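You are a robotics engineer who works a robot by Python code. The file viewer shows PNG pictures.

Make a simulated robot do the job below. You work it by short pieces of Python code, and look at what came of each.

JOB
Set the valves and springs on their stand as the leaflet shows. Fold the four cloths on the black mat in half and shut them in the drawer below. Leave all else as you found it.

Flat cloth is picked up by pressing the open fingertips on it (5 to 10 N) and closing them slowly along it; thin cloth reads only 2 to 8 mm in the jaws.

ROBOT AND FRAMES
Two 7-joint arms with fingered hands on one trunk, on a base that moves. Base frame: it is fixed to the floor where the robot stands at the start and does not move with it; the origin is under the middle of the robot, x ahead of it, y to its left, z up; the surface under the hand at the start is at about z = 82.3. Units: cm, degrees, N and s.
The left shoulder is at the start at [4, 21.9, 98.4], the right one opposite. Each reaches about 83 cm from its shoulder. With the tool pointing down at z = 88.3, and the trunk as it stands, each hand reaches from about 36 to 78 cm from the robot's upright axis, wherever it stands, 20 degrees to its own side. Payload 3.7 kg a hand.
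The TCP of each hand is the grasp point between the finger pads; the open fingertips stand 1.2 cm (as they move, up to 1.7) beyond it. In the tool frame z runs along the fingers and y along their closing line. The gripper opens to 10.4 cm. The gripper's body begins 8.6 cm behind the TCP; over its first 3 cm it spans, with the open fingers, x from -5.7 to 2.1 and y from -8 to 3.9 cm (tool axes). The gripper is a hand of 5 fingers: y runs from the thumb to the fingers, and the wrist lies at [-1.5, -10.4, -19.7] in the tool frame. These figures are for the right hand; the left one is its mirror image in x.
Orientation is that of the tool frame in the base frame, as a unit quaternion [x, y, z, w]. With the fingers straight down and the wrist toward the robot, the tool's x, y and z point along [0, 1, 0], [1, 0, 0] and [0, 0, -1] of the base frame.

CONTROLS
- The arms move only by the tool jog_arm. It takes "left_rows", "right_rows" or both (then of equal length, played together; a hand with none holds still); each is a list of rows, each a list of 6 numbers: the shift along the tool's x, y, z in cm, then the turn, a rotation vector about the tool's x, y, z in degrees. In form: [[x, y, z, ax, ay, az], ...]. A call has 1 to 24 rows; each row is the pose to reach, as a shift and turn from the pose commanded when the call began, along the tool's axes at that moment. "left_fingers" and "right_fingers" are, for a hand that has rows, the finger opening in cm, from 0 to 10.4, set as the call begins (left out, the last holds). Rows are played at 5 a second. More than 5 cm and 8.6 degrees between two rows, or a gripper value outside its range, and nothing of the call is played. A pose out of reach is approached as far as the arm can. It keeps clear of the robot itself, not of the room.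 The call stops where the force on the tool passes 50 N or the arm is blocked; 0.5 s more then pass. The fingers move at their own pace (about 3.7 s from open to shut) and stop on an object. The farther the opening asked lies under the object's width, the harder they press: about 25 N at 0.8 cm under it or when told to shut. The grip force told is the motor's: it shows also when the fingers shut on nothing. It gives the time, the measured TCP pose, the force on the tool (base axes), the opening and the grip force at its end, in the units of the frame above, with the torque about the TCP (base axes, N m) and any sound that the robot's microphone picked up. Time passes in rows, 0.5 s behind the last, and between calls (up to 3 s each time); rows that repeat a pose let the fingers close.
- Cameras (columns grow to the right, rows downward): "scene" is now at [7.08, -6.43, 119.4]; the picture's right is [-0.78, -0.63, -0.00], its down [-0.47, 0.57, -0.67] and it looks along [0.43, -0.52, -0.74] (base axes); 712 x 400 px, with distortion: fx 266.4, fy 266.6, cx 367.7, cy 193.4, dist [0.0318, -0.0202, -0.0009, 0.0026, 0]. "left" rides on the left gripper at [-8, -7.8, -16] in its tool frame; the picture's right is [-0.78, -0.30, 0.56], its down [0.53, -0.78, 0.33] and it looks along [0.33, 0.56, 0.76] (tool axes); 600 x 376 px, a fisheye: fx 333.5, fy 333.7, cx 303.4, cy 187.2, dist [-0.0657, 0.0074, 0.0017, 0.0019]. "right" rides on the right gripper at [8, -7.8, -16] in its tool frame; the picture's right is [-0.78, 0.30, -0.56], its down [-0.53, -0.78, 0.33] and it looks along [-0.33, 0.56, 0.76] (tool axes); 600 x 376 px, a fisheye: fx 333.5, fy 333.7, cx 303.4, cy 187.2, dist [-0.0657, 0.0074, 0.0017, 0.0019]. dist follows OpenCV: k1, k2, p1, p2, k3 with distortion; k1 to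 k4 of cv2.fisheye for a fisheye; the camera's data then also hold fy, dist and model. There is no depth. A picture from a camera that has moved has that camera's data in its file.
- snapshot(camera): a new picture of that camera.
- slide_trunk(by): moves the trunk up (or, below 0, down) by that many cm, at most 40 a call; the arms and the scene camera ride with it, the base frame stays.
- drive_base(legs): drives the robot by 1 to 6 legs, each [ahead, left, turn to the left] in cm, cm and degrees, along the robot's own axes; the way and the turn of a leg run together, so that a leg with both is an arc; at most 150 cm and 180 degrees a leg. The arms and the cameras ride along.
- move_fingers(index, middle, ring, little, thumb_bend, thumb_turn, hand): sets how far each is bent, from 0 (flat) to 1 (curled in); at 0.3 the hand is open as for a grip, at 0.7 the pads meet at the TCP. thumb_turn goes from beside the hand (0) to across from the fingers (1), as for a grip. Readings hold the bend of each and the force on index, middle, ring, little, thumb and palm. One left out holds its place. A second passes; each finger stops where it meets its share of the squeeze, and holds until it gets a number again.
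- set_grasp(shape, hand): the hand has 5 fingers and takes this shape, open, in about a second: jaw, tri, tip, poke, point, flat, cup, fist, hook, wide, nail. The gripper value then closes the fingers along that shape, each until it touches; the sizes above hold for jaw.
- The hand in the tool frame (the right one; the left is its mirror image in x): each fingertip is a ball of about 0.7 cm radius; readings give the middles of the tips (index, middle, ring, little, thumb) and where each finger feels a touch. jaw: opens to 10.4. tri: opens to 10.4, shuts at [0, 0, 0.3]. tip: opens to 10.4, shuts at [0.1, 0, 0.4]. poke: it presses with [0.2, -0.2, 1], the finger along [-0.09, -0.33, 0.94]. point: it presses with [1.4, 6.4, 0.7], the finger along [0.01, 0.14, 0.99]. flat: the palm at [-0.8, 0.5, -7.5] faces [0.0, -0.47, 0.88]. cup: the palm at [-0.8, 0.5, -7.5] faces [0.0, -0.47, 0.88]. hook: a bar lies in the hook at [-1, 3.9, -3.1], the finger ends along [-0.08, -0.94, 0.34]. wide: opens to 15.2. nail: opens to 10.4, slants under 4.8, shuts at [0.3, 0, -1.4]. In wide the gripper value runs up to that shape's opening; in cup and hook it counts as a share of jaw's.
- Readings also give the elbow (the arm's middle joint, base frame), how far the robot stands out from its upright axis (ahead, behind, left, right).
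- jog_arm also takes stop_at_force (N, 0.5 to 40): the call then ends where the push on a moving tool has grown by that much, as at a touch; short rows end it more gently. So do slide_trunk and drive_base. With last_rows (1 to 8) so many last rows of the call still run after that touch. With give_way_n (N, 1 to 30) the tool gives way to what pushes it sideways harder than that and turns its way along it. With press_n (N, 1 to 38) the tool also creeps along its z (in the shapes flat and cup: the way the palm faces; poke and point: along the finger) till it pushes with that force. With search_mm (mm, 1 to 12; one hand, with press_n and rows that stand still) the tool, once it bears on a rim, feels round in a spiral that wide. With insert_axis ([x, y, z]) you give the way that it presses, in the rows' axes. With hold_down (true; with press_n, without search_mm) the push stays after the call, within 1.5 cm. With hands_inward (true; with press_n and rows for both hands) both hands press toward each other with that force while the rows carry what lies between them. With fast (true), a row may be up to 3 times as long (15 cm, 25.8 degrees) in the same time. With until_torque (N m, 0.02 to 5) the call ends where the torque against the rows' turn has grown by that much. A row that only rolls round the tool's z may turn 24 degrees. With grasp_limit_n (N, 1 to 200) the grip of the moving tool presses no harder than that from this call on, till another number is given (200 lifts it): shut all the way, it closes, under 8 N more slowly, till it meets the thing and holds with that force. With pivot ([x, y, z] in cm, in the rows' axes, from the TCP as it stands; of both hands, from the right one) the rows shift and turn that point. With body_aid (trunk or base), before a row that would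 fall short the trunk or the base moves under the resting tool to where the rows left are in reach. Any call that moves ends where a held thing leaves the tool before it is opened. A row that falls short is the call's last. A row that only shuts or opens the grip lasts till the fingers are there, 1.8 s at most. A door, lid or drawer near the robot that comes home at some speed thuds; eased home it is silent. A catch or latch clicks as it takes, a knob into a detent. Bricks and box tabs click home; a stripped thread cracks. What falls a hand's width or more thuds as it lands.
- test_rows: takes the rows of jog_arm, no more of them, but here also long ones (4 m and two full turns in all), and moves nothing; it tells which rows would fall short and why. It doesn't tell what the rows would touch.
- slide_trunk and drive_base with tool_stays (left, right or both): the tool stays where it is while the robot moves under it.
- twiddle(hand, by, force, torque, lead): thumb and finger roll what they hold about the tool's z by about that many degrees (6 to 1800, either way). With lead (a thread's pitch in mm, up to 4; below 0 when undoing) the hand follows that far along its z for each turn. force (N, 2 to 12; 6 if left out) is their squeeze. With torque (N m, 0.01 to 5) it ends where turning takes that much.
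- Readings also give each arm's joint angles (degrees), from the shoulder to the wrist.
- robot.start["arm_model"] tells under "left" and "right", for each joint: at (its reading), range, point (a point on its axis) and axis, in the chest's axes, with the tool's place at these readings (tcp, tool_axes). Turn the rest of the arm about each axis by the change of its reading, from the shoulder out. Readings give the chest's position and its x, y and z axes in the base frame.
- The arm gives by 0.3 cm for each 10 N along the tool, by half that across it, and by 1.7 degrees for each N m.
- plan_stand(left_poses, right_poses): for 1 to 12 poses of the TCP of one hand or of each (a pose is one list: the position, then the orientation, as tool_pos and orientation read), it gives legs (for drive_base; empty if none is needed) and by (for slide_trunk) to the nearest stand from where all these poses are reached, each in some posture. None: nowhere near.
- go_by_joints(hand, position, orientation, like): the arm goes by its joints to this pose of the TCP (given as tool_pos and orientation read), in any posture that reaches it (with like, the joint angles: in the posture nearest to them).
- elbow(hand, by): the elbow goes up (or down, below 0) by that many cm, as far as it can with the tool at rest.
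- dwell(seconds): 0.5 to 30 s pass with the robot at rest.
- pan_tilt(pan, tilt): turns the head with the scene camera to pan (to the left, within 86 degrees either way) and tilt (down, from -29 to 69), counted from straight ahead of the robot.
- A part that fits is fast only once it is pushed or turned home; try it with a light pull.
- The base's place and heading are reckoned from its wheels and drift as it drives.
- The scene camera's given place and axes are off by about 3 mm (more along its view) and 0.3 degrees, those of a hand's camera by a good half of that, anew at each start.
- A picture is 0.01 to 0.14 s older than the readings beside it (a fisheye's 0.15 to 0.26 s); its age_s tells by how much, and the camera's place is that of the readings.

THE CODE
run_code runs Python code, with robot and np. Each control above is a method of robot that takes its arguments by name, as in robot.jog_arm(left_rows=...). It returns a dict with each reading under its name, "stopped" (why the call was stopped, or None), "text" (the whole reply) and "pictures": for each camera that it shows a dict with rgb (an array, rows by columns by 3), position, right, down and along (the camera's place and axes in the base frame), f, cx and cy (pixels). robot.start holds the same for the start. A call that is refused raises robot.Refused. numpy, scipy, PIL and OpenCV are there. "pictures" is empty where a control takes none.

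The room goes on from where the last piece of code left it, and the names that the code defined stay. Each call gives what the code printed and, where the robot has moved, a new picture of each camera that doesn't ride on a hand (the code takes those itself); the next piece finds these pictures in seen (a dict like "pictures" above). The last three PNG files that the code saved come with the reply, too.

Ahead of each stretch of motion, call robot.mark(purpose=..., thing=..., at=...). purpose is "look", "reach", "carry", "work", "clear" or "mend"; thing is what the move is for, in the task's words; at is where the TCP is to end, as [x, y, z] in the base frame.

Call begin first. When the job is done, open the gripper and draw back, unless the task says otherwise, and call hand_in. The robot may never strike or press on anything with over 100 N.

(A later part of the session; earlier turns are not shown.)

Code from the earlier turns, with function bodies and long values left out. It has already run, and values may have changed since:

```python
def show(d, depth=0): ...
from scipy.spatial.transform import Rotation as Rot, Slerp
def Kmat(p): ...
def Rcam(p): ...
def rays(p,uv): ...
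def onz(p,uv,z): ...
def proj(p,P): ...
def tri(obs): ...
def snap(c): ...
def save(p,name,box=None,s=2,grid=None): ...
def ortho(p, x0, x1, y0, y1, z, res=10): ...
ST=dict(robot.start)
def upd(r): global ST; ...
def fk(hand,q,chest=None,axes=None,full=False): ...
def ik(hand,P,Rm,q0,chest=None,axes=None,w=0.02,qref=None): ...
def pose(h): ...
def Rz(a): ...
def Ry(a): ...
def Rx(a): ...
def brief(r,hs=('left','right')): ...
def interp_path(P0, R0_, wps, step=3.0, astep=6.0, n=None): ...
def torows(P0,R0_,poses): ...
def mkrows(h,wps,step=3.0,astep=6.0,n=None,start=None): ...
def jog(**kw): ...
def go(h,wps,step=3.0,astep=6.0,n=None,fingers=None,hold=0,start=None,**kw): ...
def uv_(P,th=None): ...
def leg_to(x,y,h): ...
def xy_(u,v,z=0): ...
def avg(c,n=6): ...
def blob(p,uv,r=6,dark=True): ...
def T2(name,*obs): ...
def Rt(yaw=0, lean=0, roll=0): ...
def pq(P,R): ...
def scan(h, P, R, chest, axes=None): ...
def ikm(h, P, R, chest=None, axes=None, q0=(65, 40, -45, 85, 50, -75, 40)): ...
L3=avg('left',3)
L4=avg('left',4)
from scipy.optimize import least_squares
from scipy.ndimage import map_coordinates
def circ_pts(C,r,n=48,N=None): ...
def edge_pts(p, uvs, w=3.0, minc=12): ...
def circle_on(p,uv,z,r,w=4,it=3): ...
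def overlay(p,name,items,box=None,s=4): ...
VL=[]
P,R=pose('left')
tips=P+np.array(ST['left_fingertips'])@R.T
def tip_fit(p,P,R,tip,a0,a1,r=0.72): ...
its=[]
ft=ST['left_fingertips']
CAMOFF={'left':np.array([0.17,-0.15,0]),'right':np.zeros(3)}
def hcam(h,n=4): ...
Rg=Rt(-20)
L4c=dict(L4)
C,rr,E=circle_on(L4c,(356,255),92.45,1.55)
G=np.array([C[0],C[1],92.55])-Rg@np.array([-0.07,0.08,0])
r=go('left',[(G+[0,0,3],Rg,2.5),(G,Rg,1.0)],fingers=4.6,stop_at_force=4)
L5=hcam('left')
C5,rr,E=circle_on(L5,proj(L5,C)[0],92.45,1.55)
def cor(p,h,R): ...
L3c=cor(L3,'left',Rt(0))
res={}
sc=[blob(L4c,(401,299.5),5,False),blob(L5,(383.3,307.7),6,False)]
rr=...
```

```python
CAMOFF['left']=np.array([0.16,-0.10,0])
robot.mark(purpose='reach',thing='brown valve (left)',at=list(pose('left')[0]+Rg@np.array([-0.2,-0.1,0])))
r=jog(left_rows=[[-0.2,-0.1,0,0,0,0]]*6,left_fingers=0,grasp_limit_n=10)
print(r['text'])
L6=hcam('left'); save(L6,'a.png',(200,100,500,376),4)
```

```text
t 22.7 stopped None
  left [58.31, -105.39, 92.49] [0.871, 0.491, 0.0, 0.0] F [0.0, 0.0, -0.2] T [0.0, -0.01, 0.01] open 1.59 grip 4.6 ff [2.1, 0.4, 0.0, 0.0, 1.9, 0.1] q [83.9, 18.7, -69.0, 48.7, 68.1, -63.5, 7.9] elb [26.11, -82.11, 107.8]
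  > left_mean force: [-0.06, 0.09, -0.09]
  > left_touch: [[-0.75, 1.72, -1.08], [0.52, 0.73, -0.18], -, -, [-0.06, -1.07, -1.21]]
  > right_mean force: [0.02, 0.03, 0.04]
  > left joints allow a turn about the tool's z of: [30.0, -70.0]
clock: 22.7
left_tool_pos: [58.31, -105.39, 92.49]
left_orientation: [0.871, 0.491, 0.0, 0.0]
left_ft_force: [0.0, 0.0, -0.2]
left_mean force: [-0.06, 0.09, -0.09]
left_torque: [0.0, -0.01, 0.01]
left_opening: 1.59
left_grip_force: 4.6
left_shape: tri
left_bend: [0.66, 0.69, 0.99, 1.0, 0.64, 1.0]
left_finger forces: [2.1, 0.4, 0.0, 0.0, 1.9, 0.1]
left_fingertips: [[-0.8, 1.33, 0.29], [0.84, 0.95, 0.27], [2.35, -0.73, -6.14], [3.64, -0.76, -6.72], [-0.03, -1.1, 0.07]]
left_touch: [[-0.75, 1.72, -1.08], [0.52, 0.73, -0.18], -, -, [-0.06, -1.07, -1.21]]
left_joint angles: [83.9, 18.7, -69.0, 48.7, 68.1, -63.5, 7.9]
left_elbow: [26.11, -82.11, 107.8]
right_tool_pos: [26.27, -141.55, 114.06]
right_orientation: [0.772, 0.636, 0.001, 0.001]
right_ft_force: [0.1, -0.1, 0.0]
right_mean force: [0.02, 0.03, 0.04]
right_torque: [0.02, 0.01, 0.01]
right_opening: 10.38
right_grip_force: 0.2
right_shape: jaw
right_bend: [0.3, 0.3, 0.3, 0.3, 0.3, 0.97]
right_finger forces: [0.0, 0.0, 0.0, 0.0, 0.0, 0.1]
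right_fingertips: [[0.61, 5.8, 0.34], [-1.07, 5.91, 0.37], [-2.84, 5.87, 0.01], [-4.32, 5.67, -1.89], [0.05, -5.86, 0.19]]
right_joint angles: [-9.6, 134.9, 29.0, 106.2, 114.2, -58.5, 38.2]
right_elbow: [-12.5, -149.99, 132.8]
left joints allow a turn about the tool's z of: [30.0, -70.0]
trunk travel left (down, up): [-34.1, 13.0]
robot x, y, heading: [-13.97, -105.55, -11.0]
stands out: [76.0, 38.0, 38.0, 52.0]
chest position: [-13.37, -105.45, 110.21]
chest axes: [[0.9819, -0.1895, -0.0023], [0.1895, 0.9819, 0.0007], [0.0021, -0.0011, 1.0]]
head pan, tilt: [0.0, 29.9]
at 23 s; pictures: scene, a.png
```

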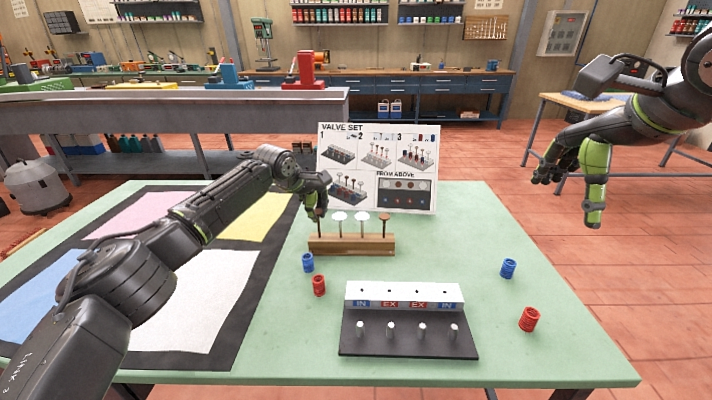

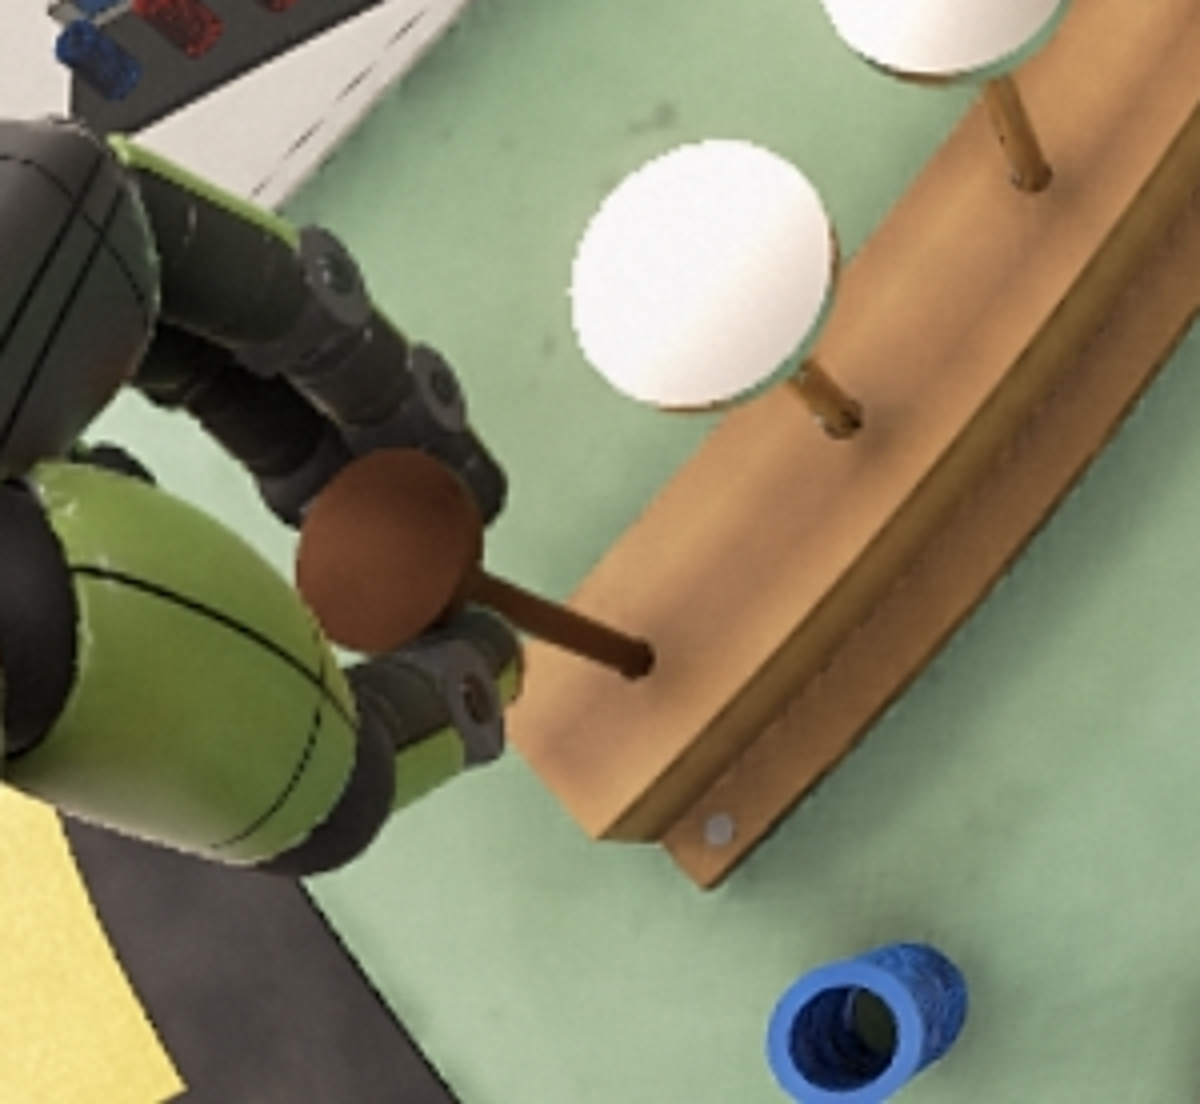

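```python
r=robot.snapshot(camera='left'); 
print({k:v for k,v in r.items() if k.startswith('left') or k in('clock','text')})
L6=hcam('left'); save(L6,'a.png',(230,160,400,320),7,10)
S=avg('scene'); save(S,'b.png',(290,180,380,260),10,10)
R3=hcam('right'); save(R3,'c.png')
```

```text
{'text': 'taken'}
at 23 s; pictures: a.png, b.png, c.png
```

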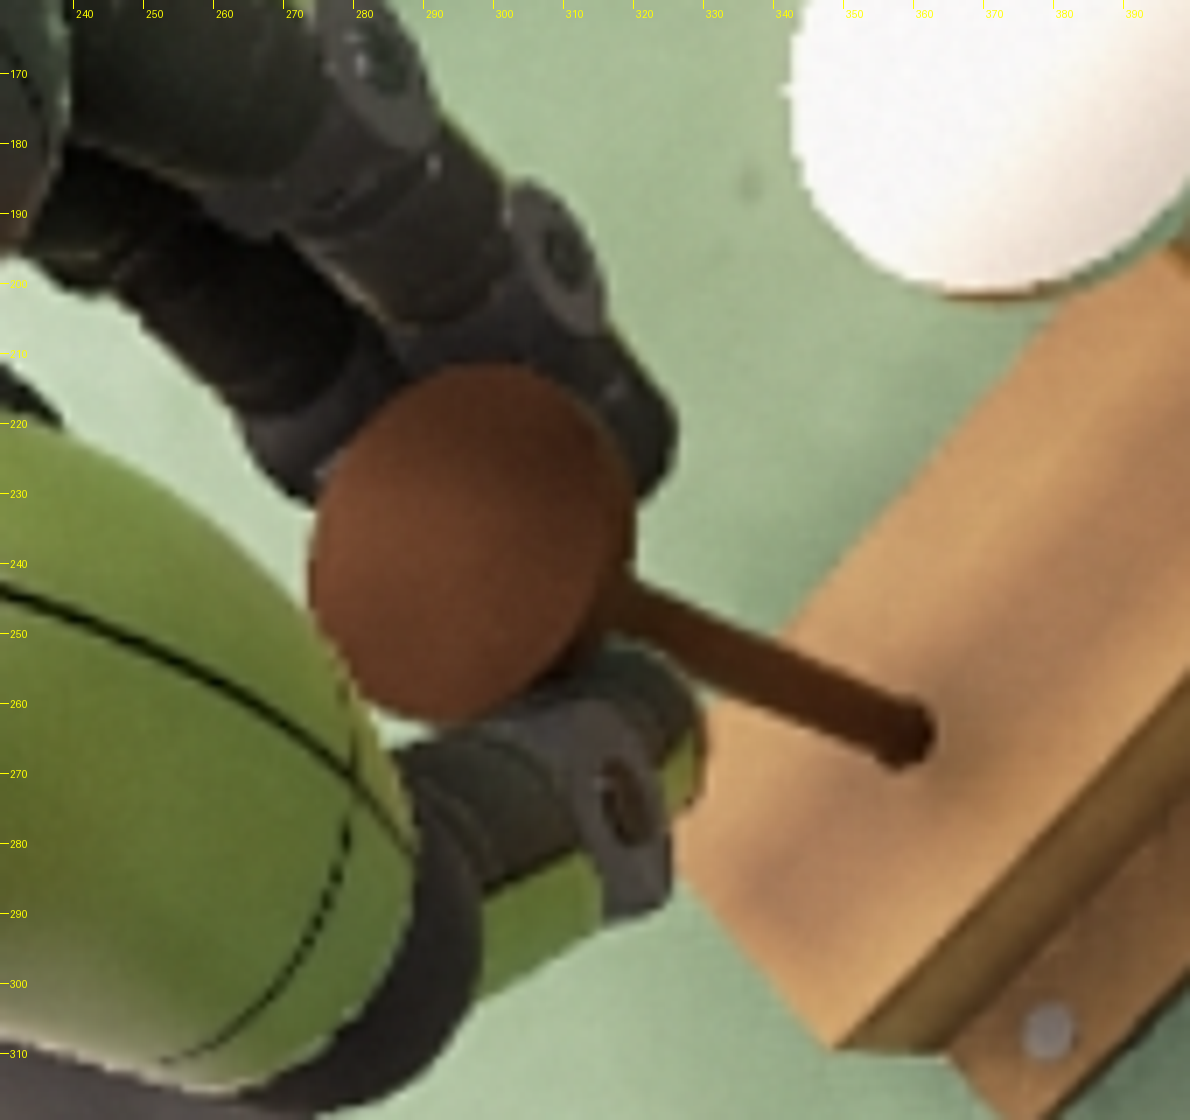

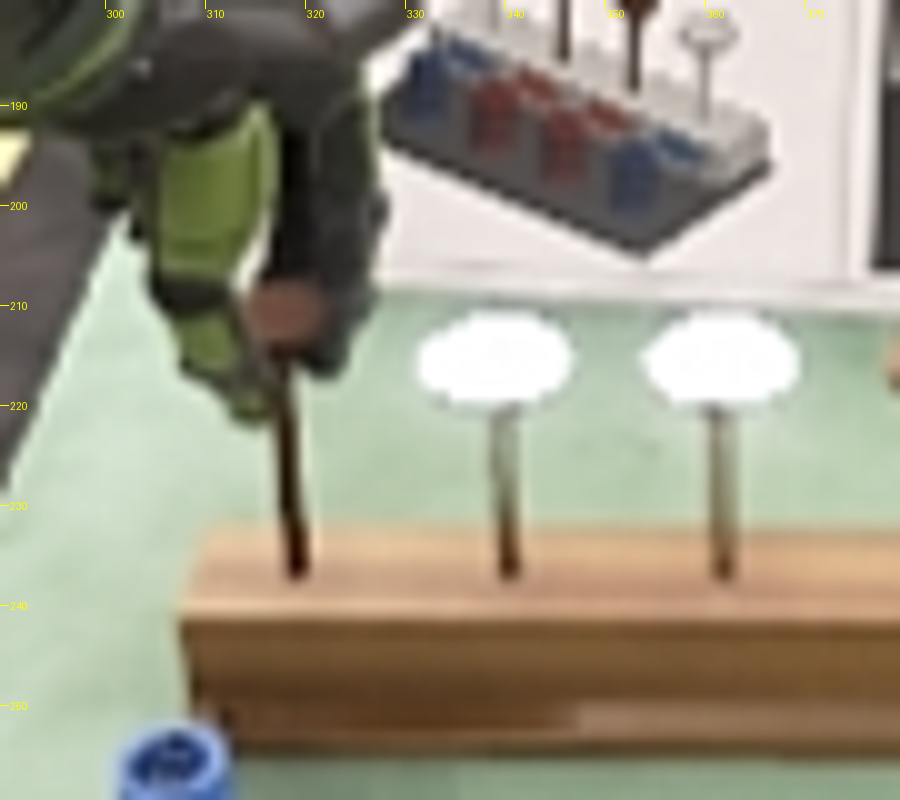

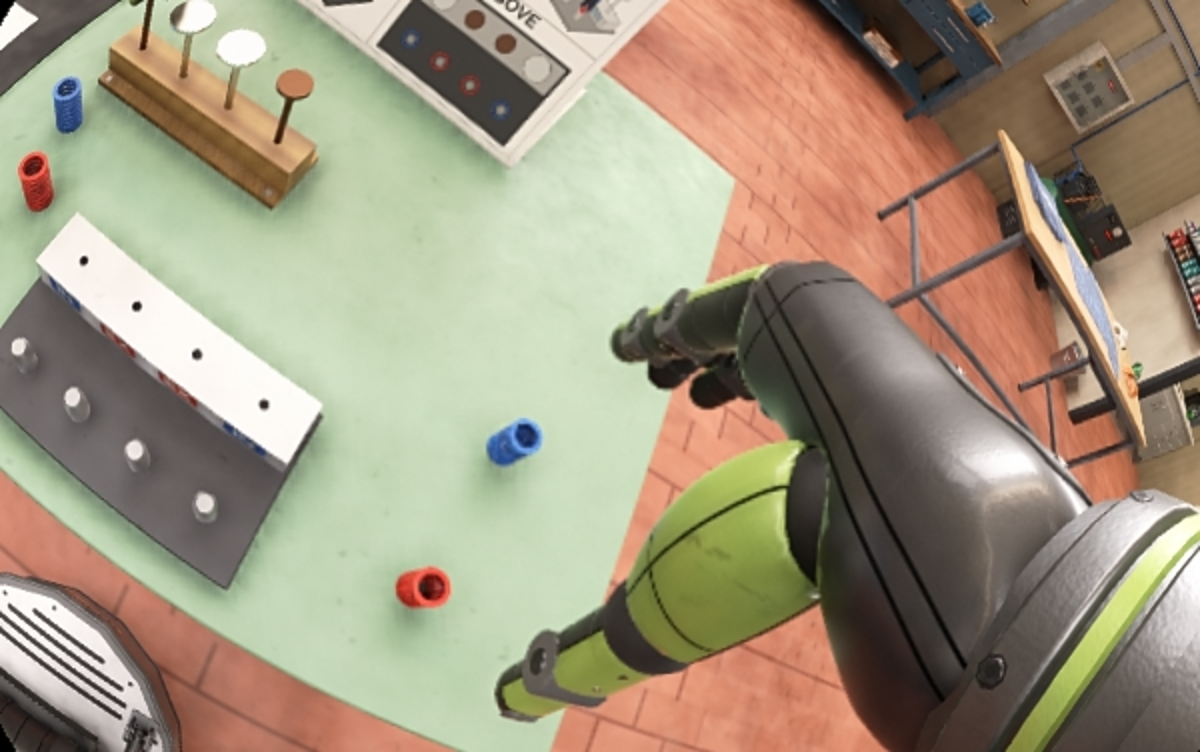

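```python
P,R=pose('left')
robot.mark(purpose='carry',thing='brown valve (left)',at=list(P+[0,0,4.5]))
r=jog(left_rows=[[0,0,-z,0,0,0] for z in (0.6,1.3,2.1,3.2,4.5)])
print(r['left_fingertips'])
L7=hcam('left'); save(L7,'a.png',(230,160,400,320),7,10)
S7=avg('scene'); save(S7,'b.png',(290,170,380,250),10,10)
```

```text
t 24.2 stopped None
  left [58.33, -105.43, 97.04] [0.871, 0.491, 0.0, 0.0] F [0.3, 0.2, -0.7] T [-0.02, 0.03, -0.01] open 1.08 grip 6.8 ff [2.7, 1.3, 0.0, 0.0, 4.0, 0.1] q [88.2, 17.6, -67.3, 46.8, 69.0, -67.8, 6.7] elb [26.2, -82.7, 110.1]
  > left_touch: [[-0.8, 1.64, -1.04], [0.58, 1.67, -0.99], -, -, [0.04, -0.89, -0.78]]
  > left joints allow a turn about the tool's z of: [20.0, -70.0]
[[-0.84, 1.12, 0.31], [0.91, 0.63, 0.29], [2.51, -0.43, -6.5], [3.71, -0.46, -7.02], [0.04, -0.98, 0.18]]
at 24 s; pictures: scene, a.png, b.png
```

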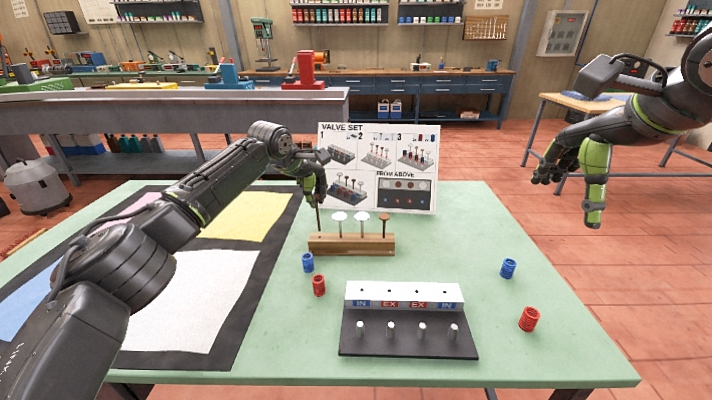

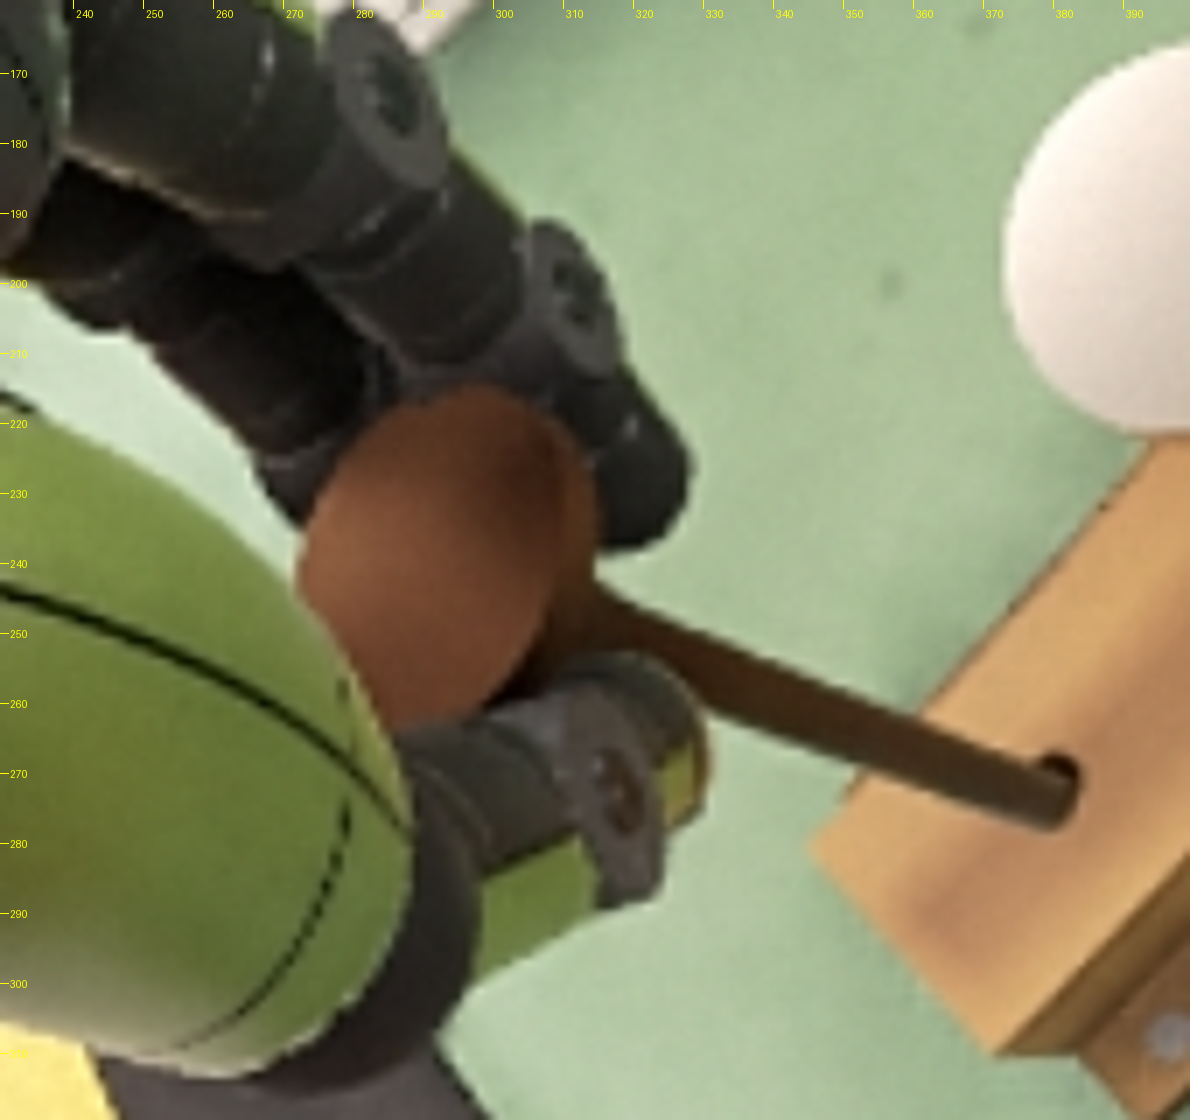

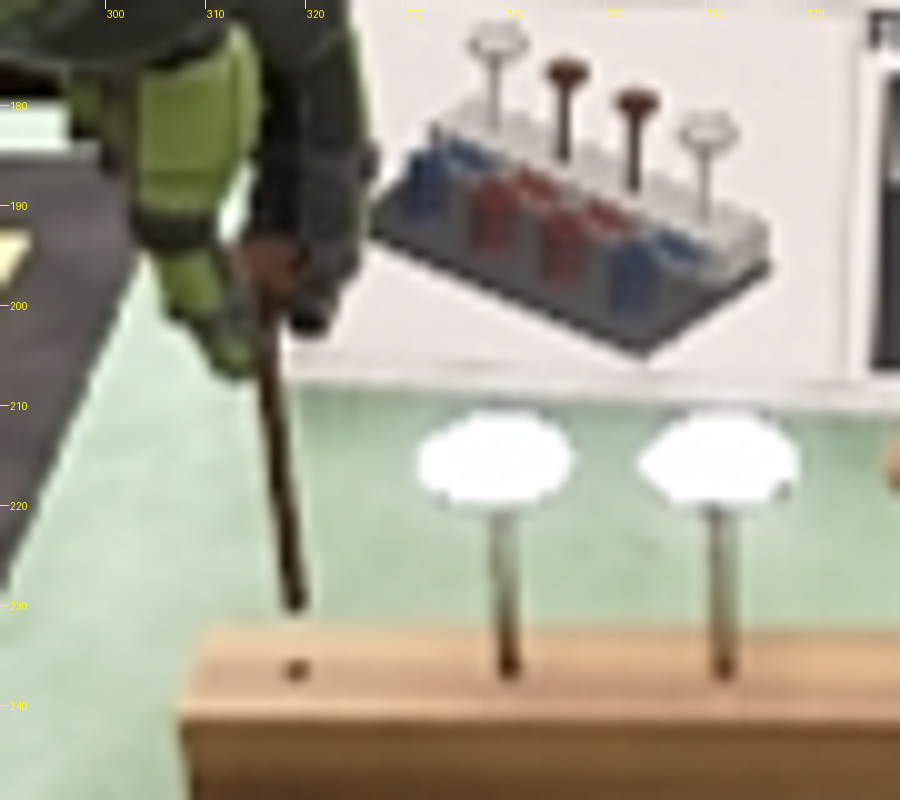

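```python
P,R=pose('left')
Xt,e=tri([(L7,(378.5,274)),(S7,(318.8,229.6))]); print('tip',R.T@(Xt-P),e)
Xh,e=tri([(L7,(290.7,239.5)),(S7,(316.3,195.3))]); print('head',R.T@(Xh-P),e)
Xo,e=tri([(L7,(380.3,270.3)),(S7,(319.0,236.3))]); print('hole',R.T@(Xo-P),uv_(Xo),e)
d=R.T@(Xt-Xh); print(np.linalg.norm(d),np.degrees(d[:2]/d[2]))
R3=hcam('right',6); save(R3,'c.png',(40,0,180,110),8,10)
print(proj(R3,[Xt,Xo]))
```

```text
tip [-0.77 -1.09  8.12] [array([-0.7,  0.9]), array([0.3, 0. ])]
head [-0.25  0.14 -1.97] [array([ 0.7, -0.6]), array([-0.2, -0.1])]
hole [ 0.06  0.05 11.55] [ 77.45 -92.32  85.49] [array([-1.2,  1.6]), array([0.6, 0. ])]
10.17678637045367 [-2.96 -6.94]
[[67.63 19.43]
 [70.48 28.12]]
at 24 s; pictures: c.png
```

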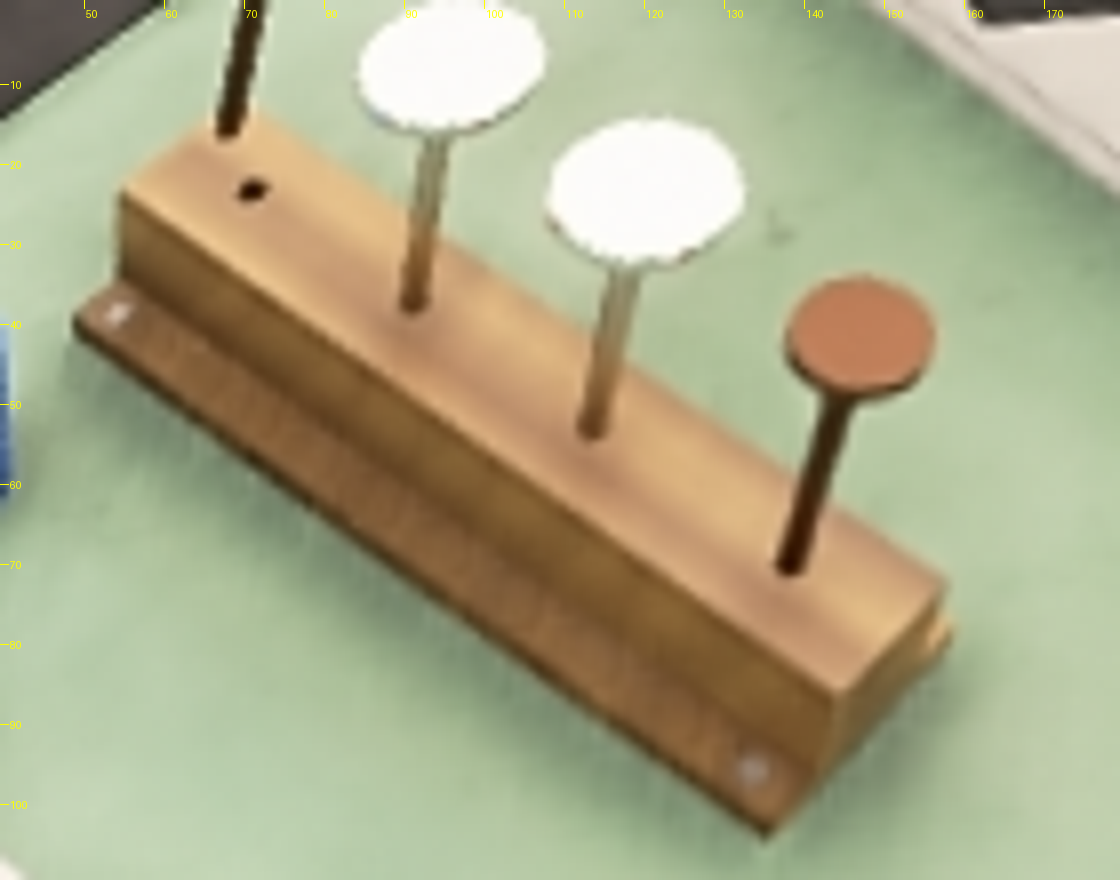

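```python
def upright(Rn,ax):
    # smallest change of Rn so that the tool-frame axis ax points straight down
    a=Rn@(np.array(ax)/np.linalg.norm(ax)); w=np.cross(a,[0,0,-1.]); s=np.linalg.norm(w)
    return Rot.from_rotvec(w/max(s,1e-9)*np.arcsin(s)).as_matrix()@Rn
tipT=R.T@(Xt-P); axT=d/np.linalg.norm(d)
Rp=upright(Rt(-20),axT)
H1=xy_(59.0,-110.7,85.6)
Gp=H1+[0,0,1.5]-Rp@tipT
robot.mark(purpose='carry',thing='brown valve (left)',at=list(Gp))
mid=(P+Gp)/2; mid[2]=98.0
r=go('left',[(P*0.88+Gp*0.12+[0,0,0.9],R,1.8),(P*0.15+Gp*0.85+[0,0,1.5],Rp,2.8),(Gp,Rp,1.5)])
print(r['left_fingertips'])
L8=hcam('left'); save(L8,'a.png',(250,190,450,330),6,10)
S8=avg('scene'); save(S8,'b.png',(350,220,440,310),10,10)
R8=hcam('right'); save(R8,'c.png',(0,70,130,200),8,10)
```

```text
t 27.1 stopped None
  left [37.06, -119.82, 95.28] [0.867, 0.493, 0.051, 0.038] F [0.2, 0.0, -0.6] T [0.0, 0.02, 0.01] open 0.93 grip 6.6 ff [4.0, 2.5, 0.1, 0.1, 5.2, 0.1] q [84.4, 15.4, -76.7, 99.2, 46.8, -83.3, 60.0] elb [26.2, -84.0, 107.61]
  > left_touch: [[-0.67, 1.46, -1.24], [0.53, 1.78, -1.02], -, -, [0.01, -0.98, -0.85]]
  > left joints allow a turn about the tool's z of: [130.0, -120.0]
[[-0.84, 1.12, 0.31], [0.91, 0.62, 0.15], [2.51, -0.43, -6.5], [3.71, -0.46, -7.02], [0.02, -1.06, 0.23]]
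at 27 s; pictures: scene, a.png, b.png, c.png
```

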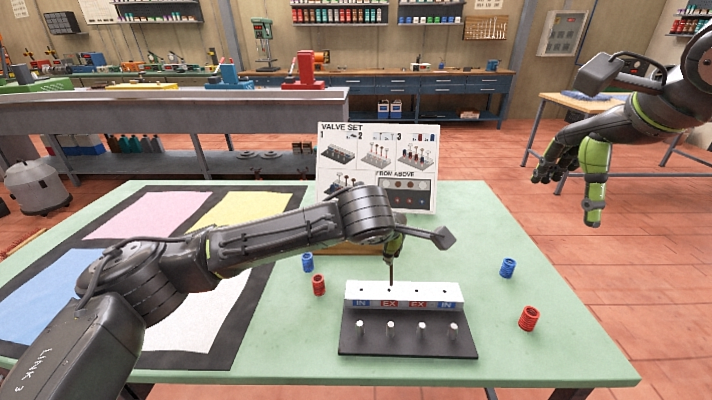

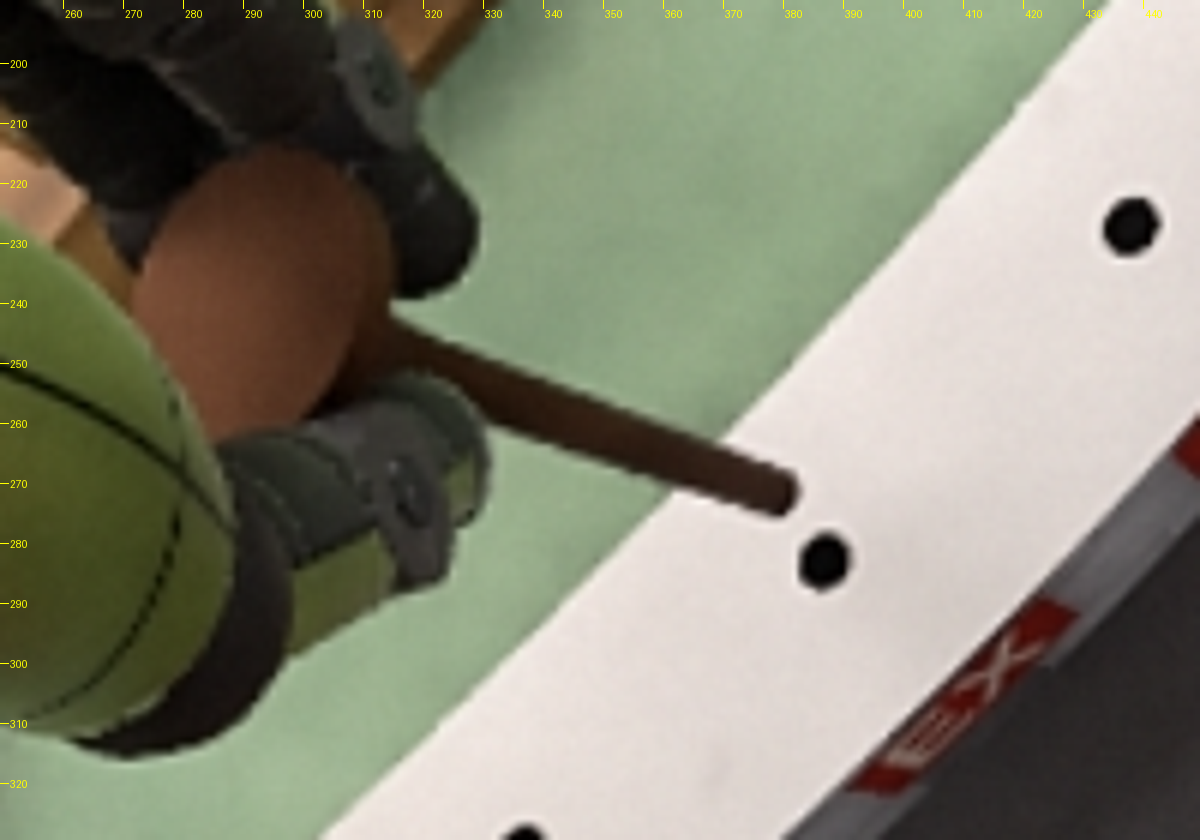

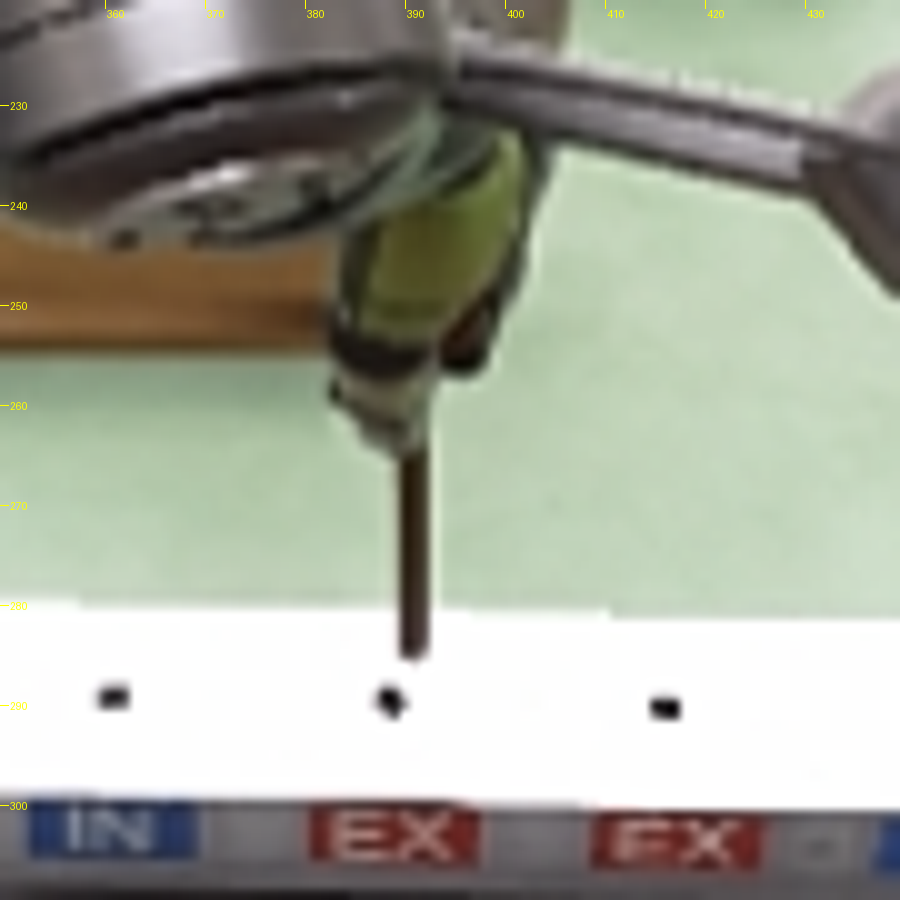

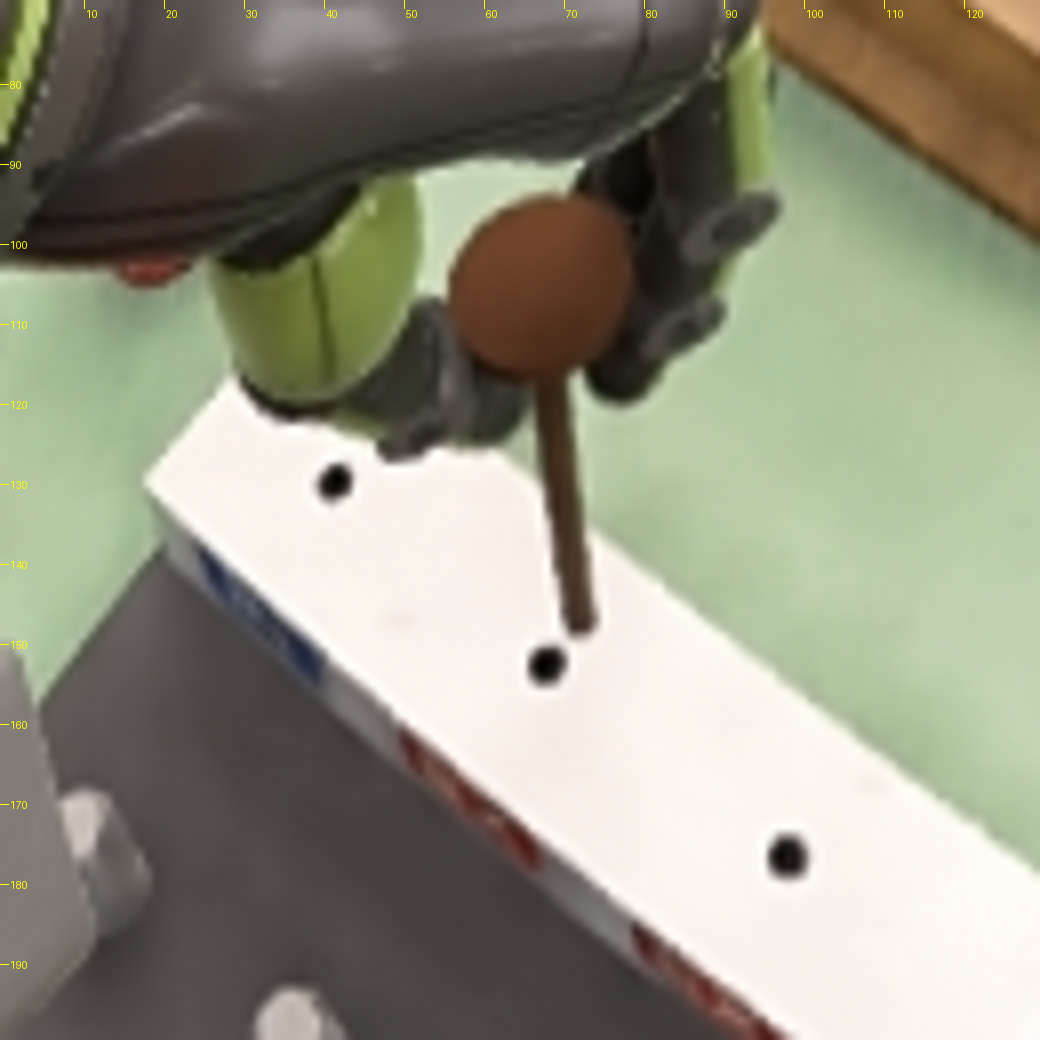

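```python
def anchor(p,X,uv):
    q=dict(p); d=rays(p,uv)[0]; v=np.array(X)-p['position']; q['position']=np.array(p['position'])+(v-d*(v@d)); return q
def rel(X,obs):
    # obs: (p, uv of reference, uv of point)
    return tri([(anchor(p,X,a),b) for p,a,b in obs])
def line_plane(p,a,b):
    r=rays(p,[a,b]); n=np.cross(r[0],r[1]); return n/np.linalg.norm(n)
def stem_line(p,a,b,hw):
    # refines the middle line of a rod between px a and b
    a=np.array(a,float); b=np.array(b,float); t=(b-a)/np.linalg.norm(b-a); nn=np.array([t[1],-t[0]]); img=p['rgb'].astype(float); pts=[]
    for f in np.linspace(0,1,14):
        q=a+(b-a)*f; s=np.arange(-hw-3,hw+3.01,0.25); xy=q+s[:,None]*nn
        v=np.stack([map_coordinates(img[...,c],[xy[:,1],xy[:,0]],order=1) for c in range(3)],1)
        g=np.linalg.norm(v[4:]-v[:-4],axis=1); ss=s[2:-2]; e=[]
        for m in (ss<-0.3*hw,ss>0.3*hw):
            gg=g*m; w=np.clip(gg-0.6*gg.max(),0,None); e.append((w*ss).sum()/w.sum())
        pts.append((f,np.mean(e),e[1]-e[0]))
    pts=np.array(pts); s=least_squares(lambda x:x[0]+x[1]*pts[:,0]-pts[:,1],[0,0],loss='cauchy',f_scale=0.15).x
    return a+nn*s[0],b+nn*(s[0]+s[1]),np.median(pts[:,2])
hL=blob(L8,(387,283),7); hS=blob(S8,(388,289),3); hR=blob(R8,(67,152),3)
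print(hL,hS,hR)
lL=stem_line(L8,(335,256),(376,270.5),4.5); lS=stem_line(S8,(390.4,267),(390.3,282),1.5); lR=stem_line(R8,(68,119),(71.2,145),2)
print(lL,lS,lR)
Hc=onz(L8,hL,85.55)[0]; print('hole',uv_(Hc),uv_(onz(L8,blob(L8,(438,227),7),85.55)[0]))
X,e=rel(Hc,[(L8,hL,(378.7,271.3)),(S8,hS,(390.3,284.0)),(R8,hR,(71.4,147.0))]); print('tip-hole',uv_(X-Hc),e)
X2,e=rel(Hc,[(L8,hL,(378.7,271.3)),(S8,hS,(390.3,284.0))]); print('tip-hole',uv_(X2-Hc),e)
N=np.array([line_plane(p,l[0],l[1]) for p,l in((L8,lL),(S8,lS),(R8,lR))])
ax=np.linalg.svd(N)[2][-1]; ax*=np.sign(-ax[2]); print('axis',np.degrees(uv_(ax)[:2]),np.degrees(N@ax))
P,R=pose('left'); print(R.T@(X-P))
```

```text
[386.93 283.14] [388.59 289.68] [ 67.89 152.67]
(array([334.89, 256.3 ]), array([375.95, 270.63]), np.float64(9.33473387873039)) (array([390.92, 267.  ]), array([390.97, 282.  ]), np.float64(2.9778750960972165)) (array([ 68.32, 118.96]), array([ 71.58, 144.95]), np.float64(4.47399661740652))
hole [  58.65 -110.63   85.55] [  58.48 -116.7    85.55]
tip-hole [ 0.63 -0.37  1.17] [array([0.5, 1. ]), array([-0. , -0.3]), array([0.3, 0. ])]
tip-hole [ 0.82 -0.38  0.91] [array([ 0.5, -0. ]), array([-0.1, -0.1])]
axis [-0.44 -2.32] [-0.1   0.05  0.06]
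[-0.86 -0.81  8.49]
at 27 s; pictures: none, as the robot has not moved
```

```python
def tip_px(p,l,guess,rng=5):
    a,b,w=l; t=(b-a)/np.linalg.norm(b-a); s0=(np.array(guess)-b)@t
    s=np.arange(s0-rng+w/2,s0+rng+w/2,0.25); img=p['rgb'].astype(float); nn=np.array([t[1],-t[0]])
    v=0
    for o in(-0.1*w,0,0.1*w):
        xy=b+s[:,None]*t+o*nn; v=v+np.stack([map_coordinates(img[...,c],[xy[:,1],xy[:,0]],order=1) for c in range(3)],1)
    g=np.linalg.norm(v[4:]-v[:-4],axis=1); ss=s[2:-2]; ww=np.clip(g-0.6*g.max(),0,None); e=(ww*ss).sum()/ww.sum()
    end=b+e*t; c=abs(rays(p,end)[0][2])
    return end-t*(w/2)*c*0.9
tL=tip_px(L8,lL,(378.7,271.3)); tS=tip_px(S8,lS,(390.9,284),3); tR=tip_px(R8,lR,(71.7,147),3); print(tL,tS,tR)
for ob in ([(L8,hL,tL),(S8,hS,tS),(R8,hR,tR)],[(L8,hL,tL),(S8,hS,tS)],[(L8,hL,tL),(R8,hR,tR)],[(S8,hS,tS),(R8,hR,tR)]):
    X,e=rel(Hc,ob); print(uv_(X-Hc),e,R.T@(X-P))
```

```text
[378.83 271.64] [390.98 284.44] [ 71.84 147.08]
[ 0.61 -0.44  1.14] [array([1.2, 0.3]), array([-0.4, -0.5]), array([0.2, 0.4])] [-0.92 -0.81  8.52]
[ 0.65 -0.45  1.05] [array([ 1.5, -0. ]), array([-0.4, -0.4])] [-0.93 -0.77  8.61]
[ 0.58 -0.44  1.34] [array([ 0.3, -0. ]), array([-0. , -0.1])] [-0.93 -0.81  8.32]
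[ 0.57 -0.46  1.12] [array([-0.3, -0.4]), array([0.1, 0.7])] [-0.96 -0.84  8.53]
at 27 s; pictures: none, as the robot has not moved
```

```python
X=Hc+xy_(0.6,-0.445,1.25); tipT=R.T@(X-P); axT=R.T@ax
Rp=upright(R,axT); Gp=Hc+[0,0,0.35]-Rp@tipT
robot.mark(purpose='carry',thing='brown valve (left)',at=list(Gp))
r=go('left',[(Gp,Rp)],n=[3]); print(Gp)
L9=hcam('left'); save(L9,'a.png',(330,240,420,310),10,10)
S9=avg('scene'); save(S9,'b.png',(370,260,410,300),15,10)
R9=hcam('right'); save(R9,'c.png',(40,110,100,170),12,10)
```

```text
t 28.2 stopped None
  left [36.48, -119.59, 94.44] [0.867, 0.493, 0.067, 0.026] F [0.1, 0.0, -0.5] T [0.0, 0.02, 0.0] open 0.93 grip 6.8 ff [3.9, 2.6, 0.1, 0.0, 5.2, 0.1] q [84.2, 14.8, -78.1, 100.4, 45.4, -84.9, 60.6] elb [26.2, -84.28, 107.41]
  > left_touch: [[-0.7, 1.51, -1.2], [0.49, 1.72, -0.98], -, -, [0.04, -1.02, -0.99]]
  > left joints allow a turn about the tool's z of: [140.0, -120.0]
[  36.43 -119.59   94.39]
at 28 s; pictures: scene, a.png, b.png, c.png
```

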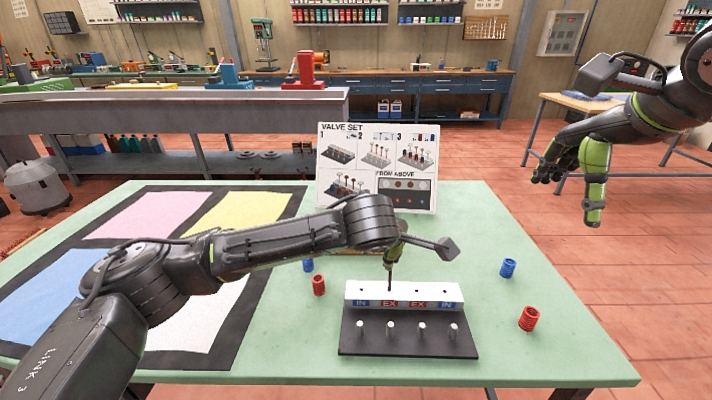

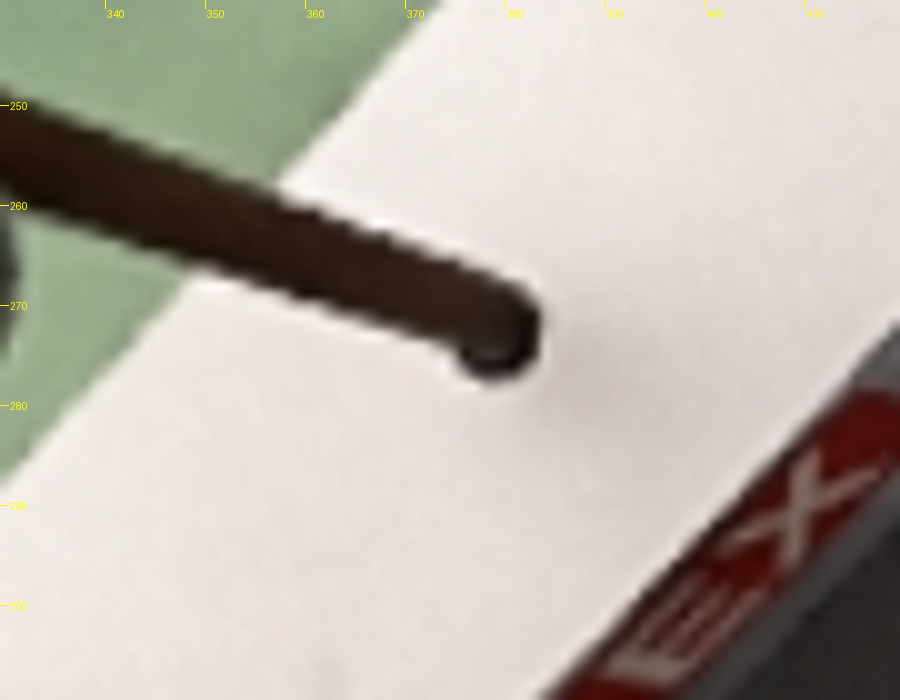

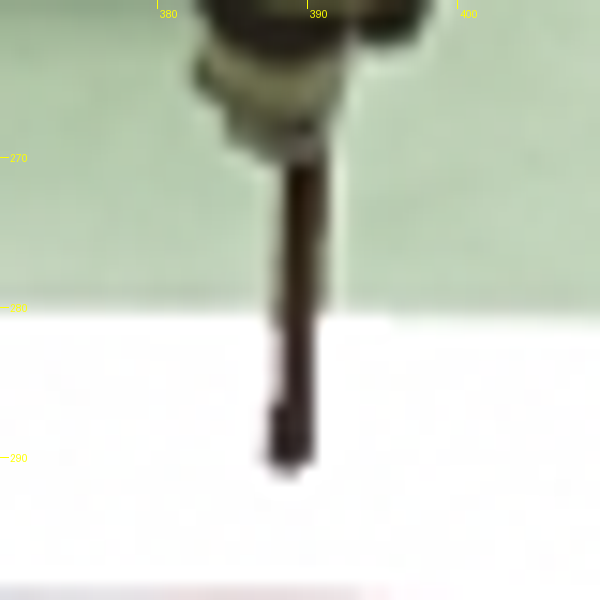

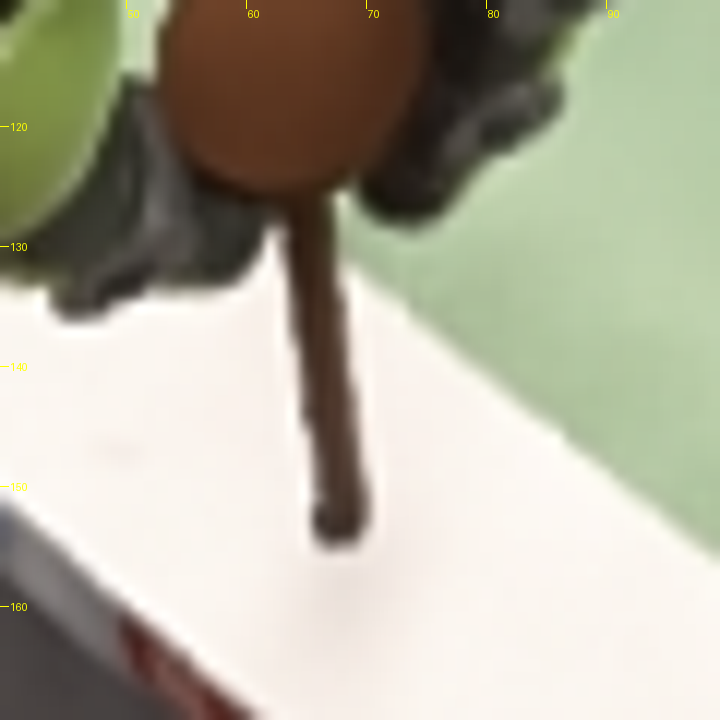

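```python
P,R=pose('left'); c=xy_(-0.04,0.06,0)
robot.mark(purpose='carry',thing='brown valve (left)',at=list(P+c+[0,0,-3.2]))
r=go('left',[(P+c+[0,0,-0.05],R),(P+c+[0,0,-0.8],R),(P+c+[0,0,-3.2],R)],n=[1,3,5],stop_at_force=3)
print(r['left_fingertips'])
L9=hcam('left'); save(L9,'a.png',(250,190,450,330),6,10)
R9=hcam('right'); save(R9,'c.png',(20,90,120,190),8,10)
```

```text
t 30.3 stopped None
  left [36.44, -119.52, 91.25] [0.867, 0.493, 0.067, 0.027] F [-0.1, 0.4, 1.3] T [0.02, 0.04, 0.0] open 0.96 grip 7.0 ff [3.0, 2.2, 0.0, 0.1, 4.5, 0.0] q [80.8, 15.3, -80.1, 100.8, 41.7, -82.9, 61.8] elb [25.91, -83.99, 105.6]
  > left_touch: [[-0.72, 1.51, -1.4], [0.42, 0.38, -0.02], -, -, [-0.01, -0.6, -0.21]]
  > left joints allow a turn about the tool's z of: [140.0, -120.0]
[[-0.75, 0.95, 0.27], [0.91, 0.62, 0.15], [2.51, -0.43, -6.5], [3.71, -0.46, -7.02], [-0.02, -1.04, 0.22]]
at 30 s; pictures: scene, a.png, c.png
```

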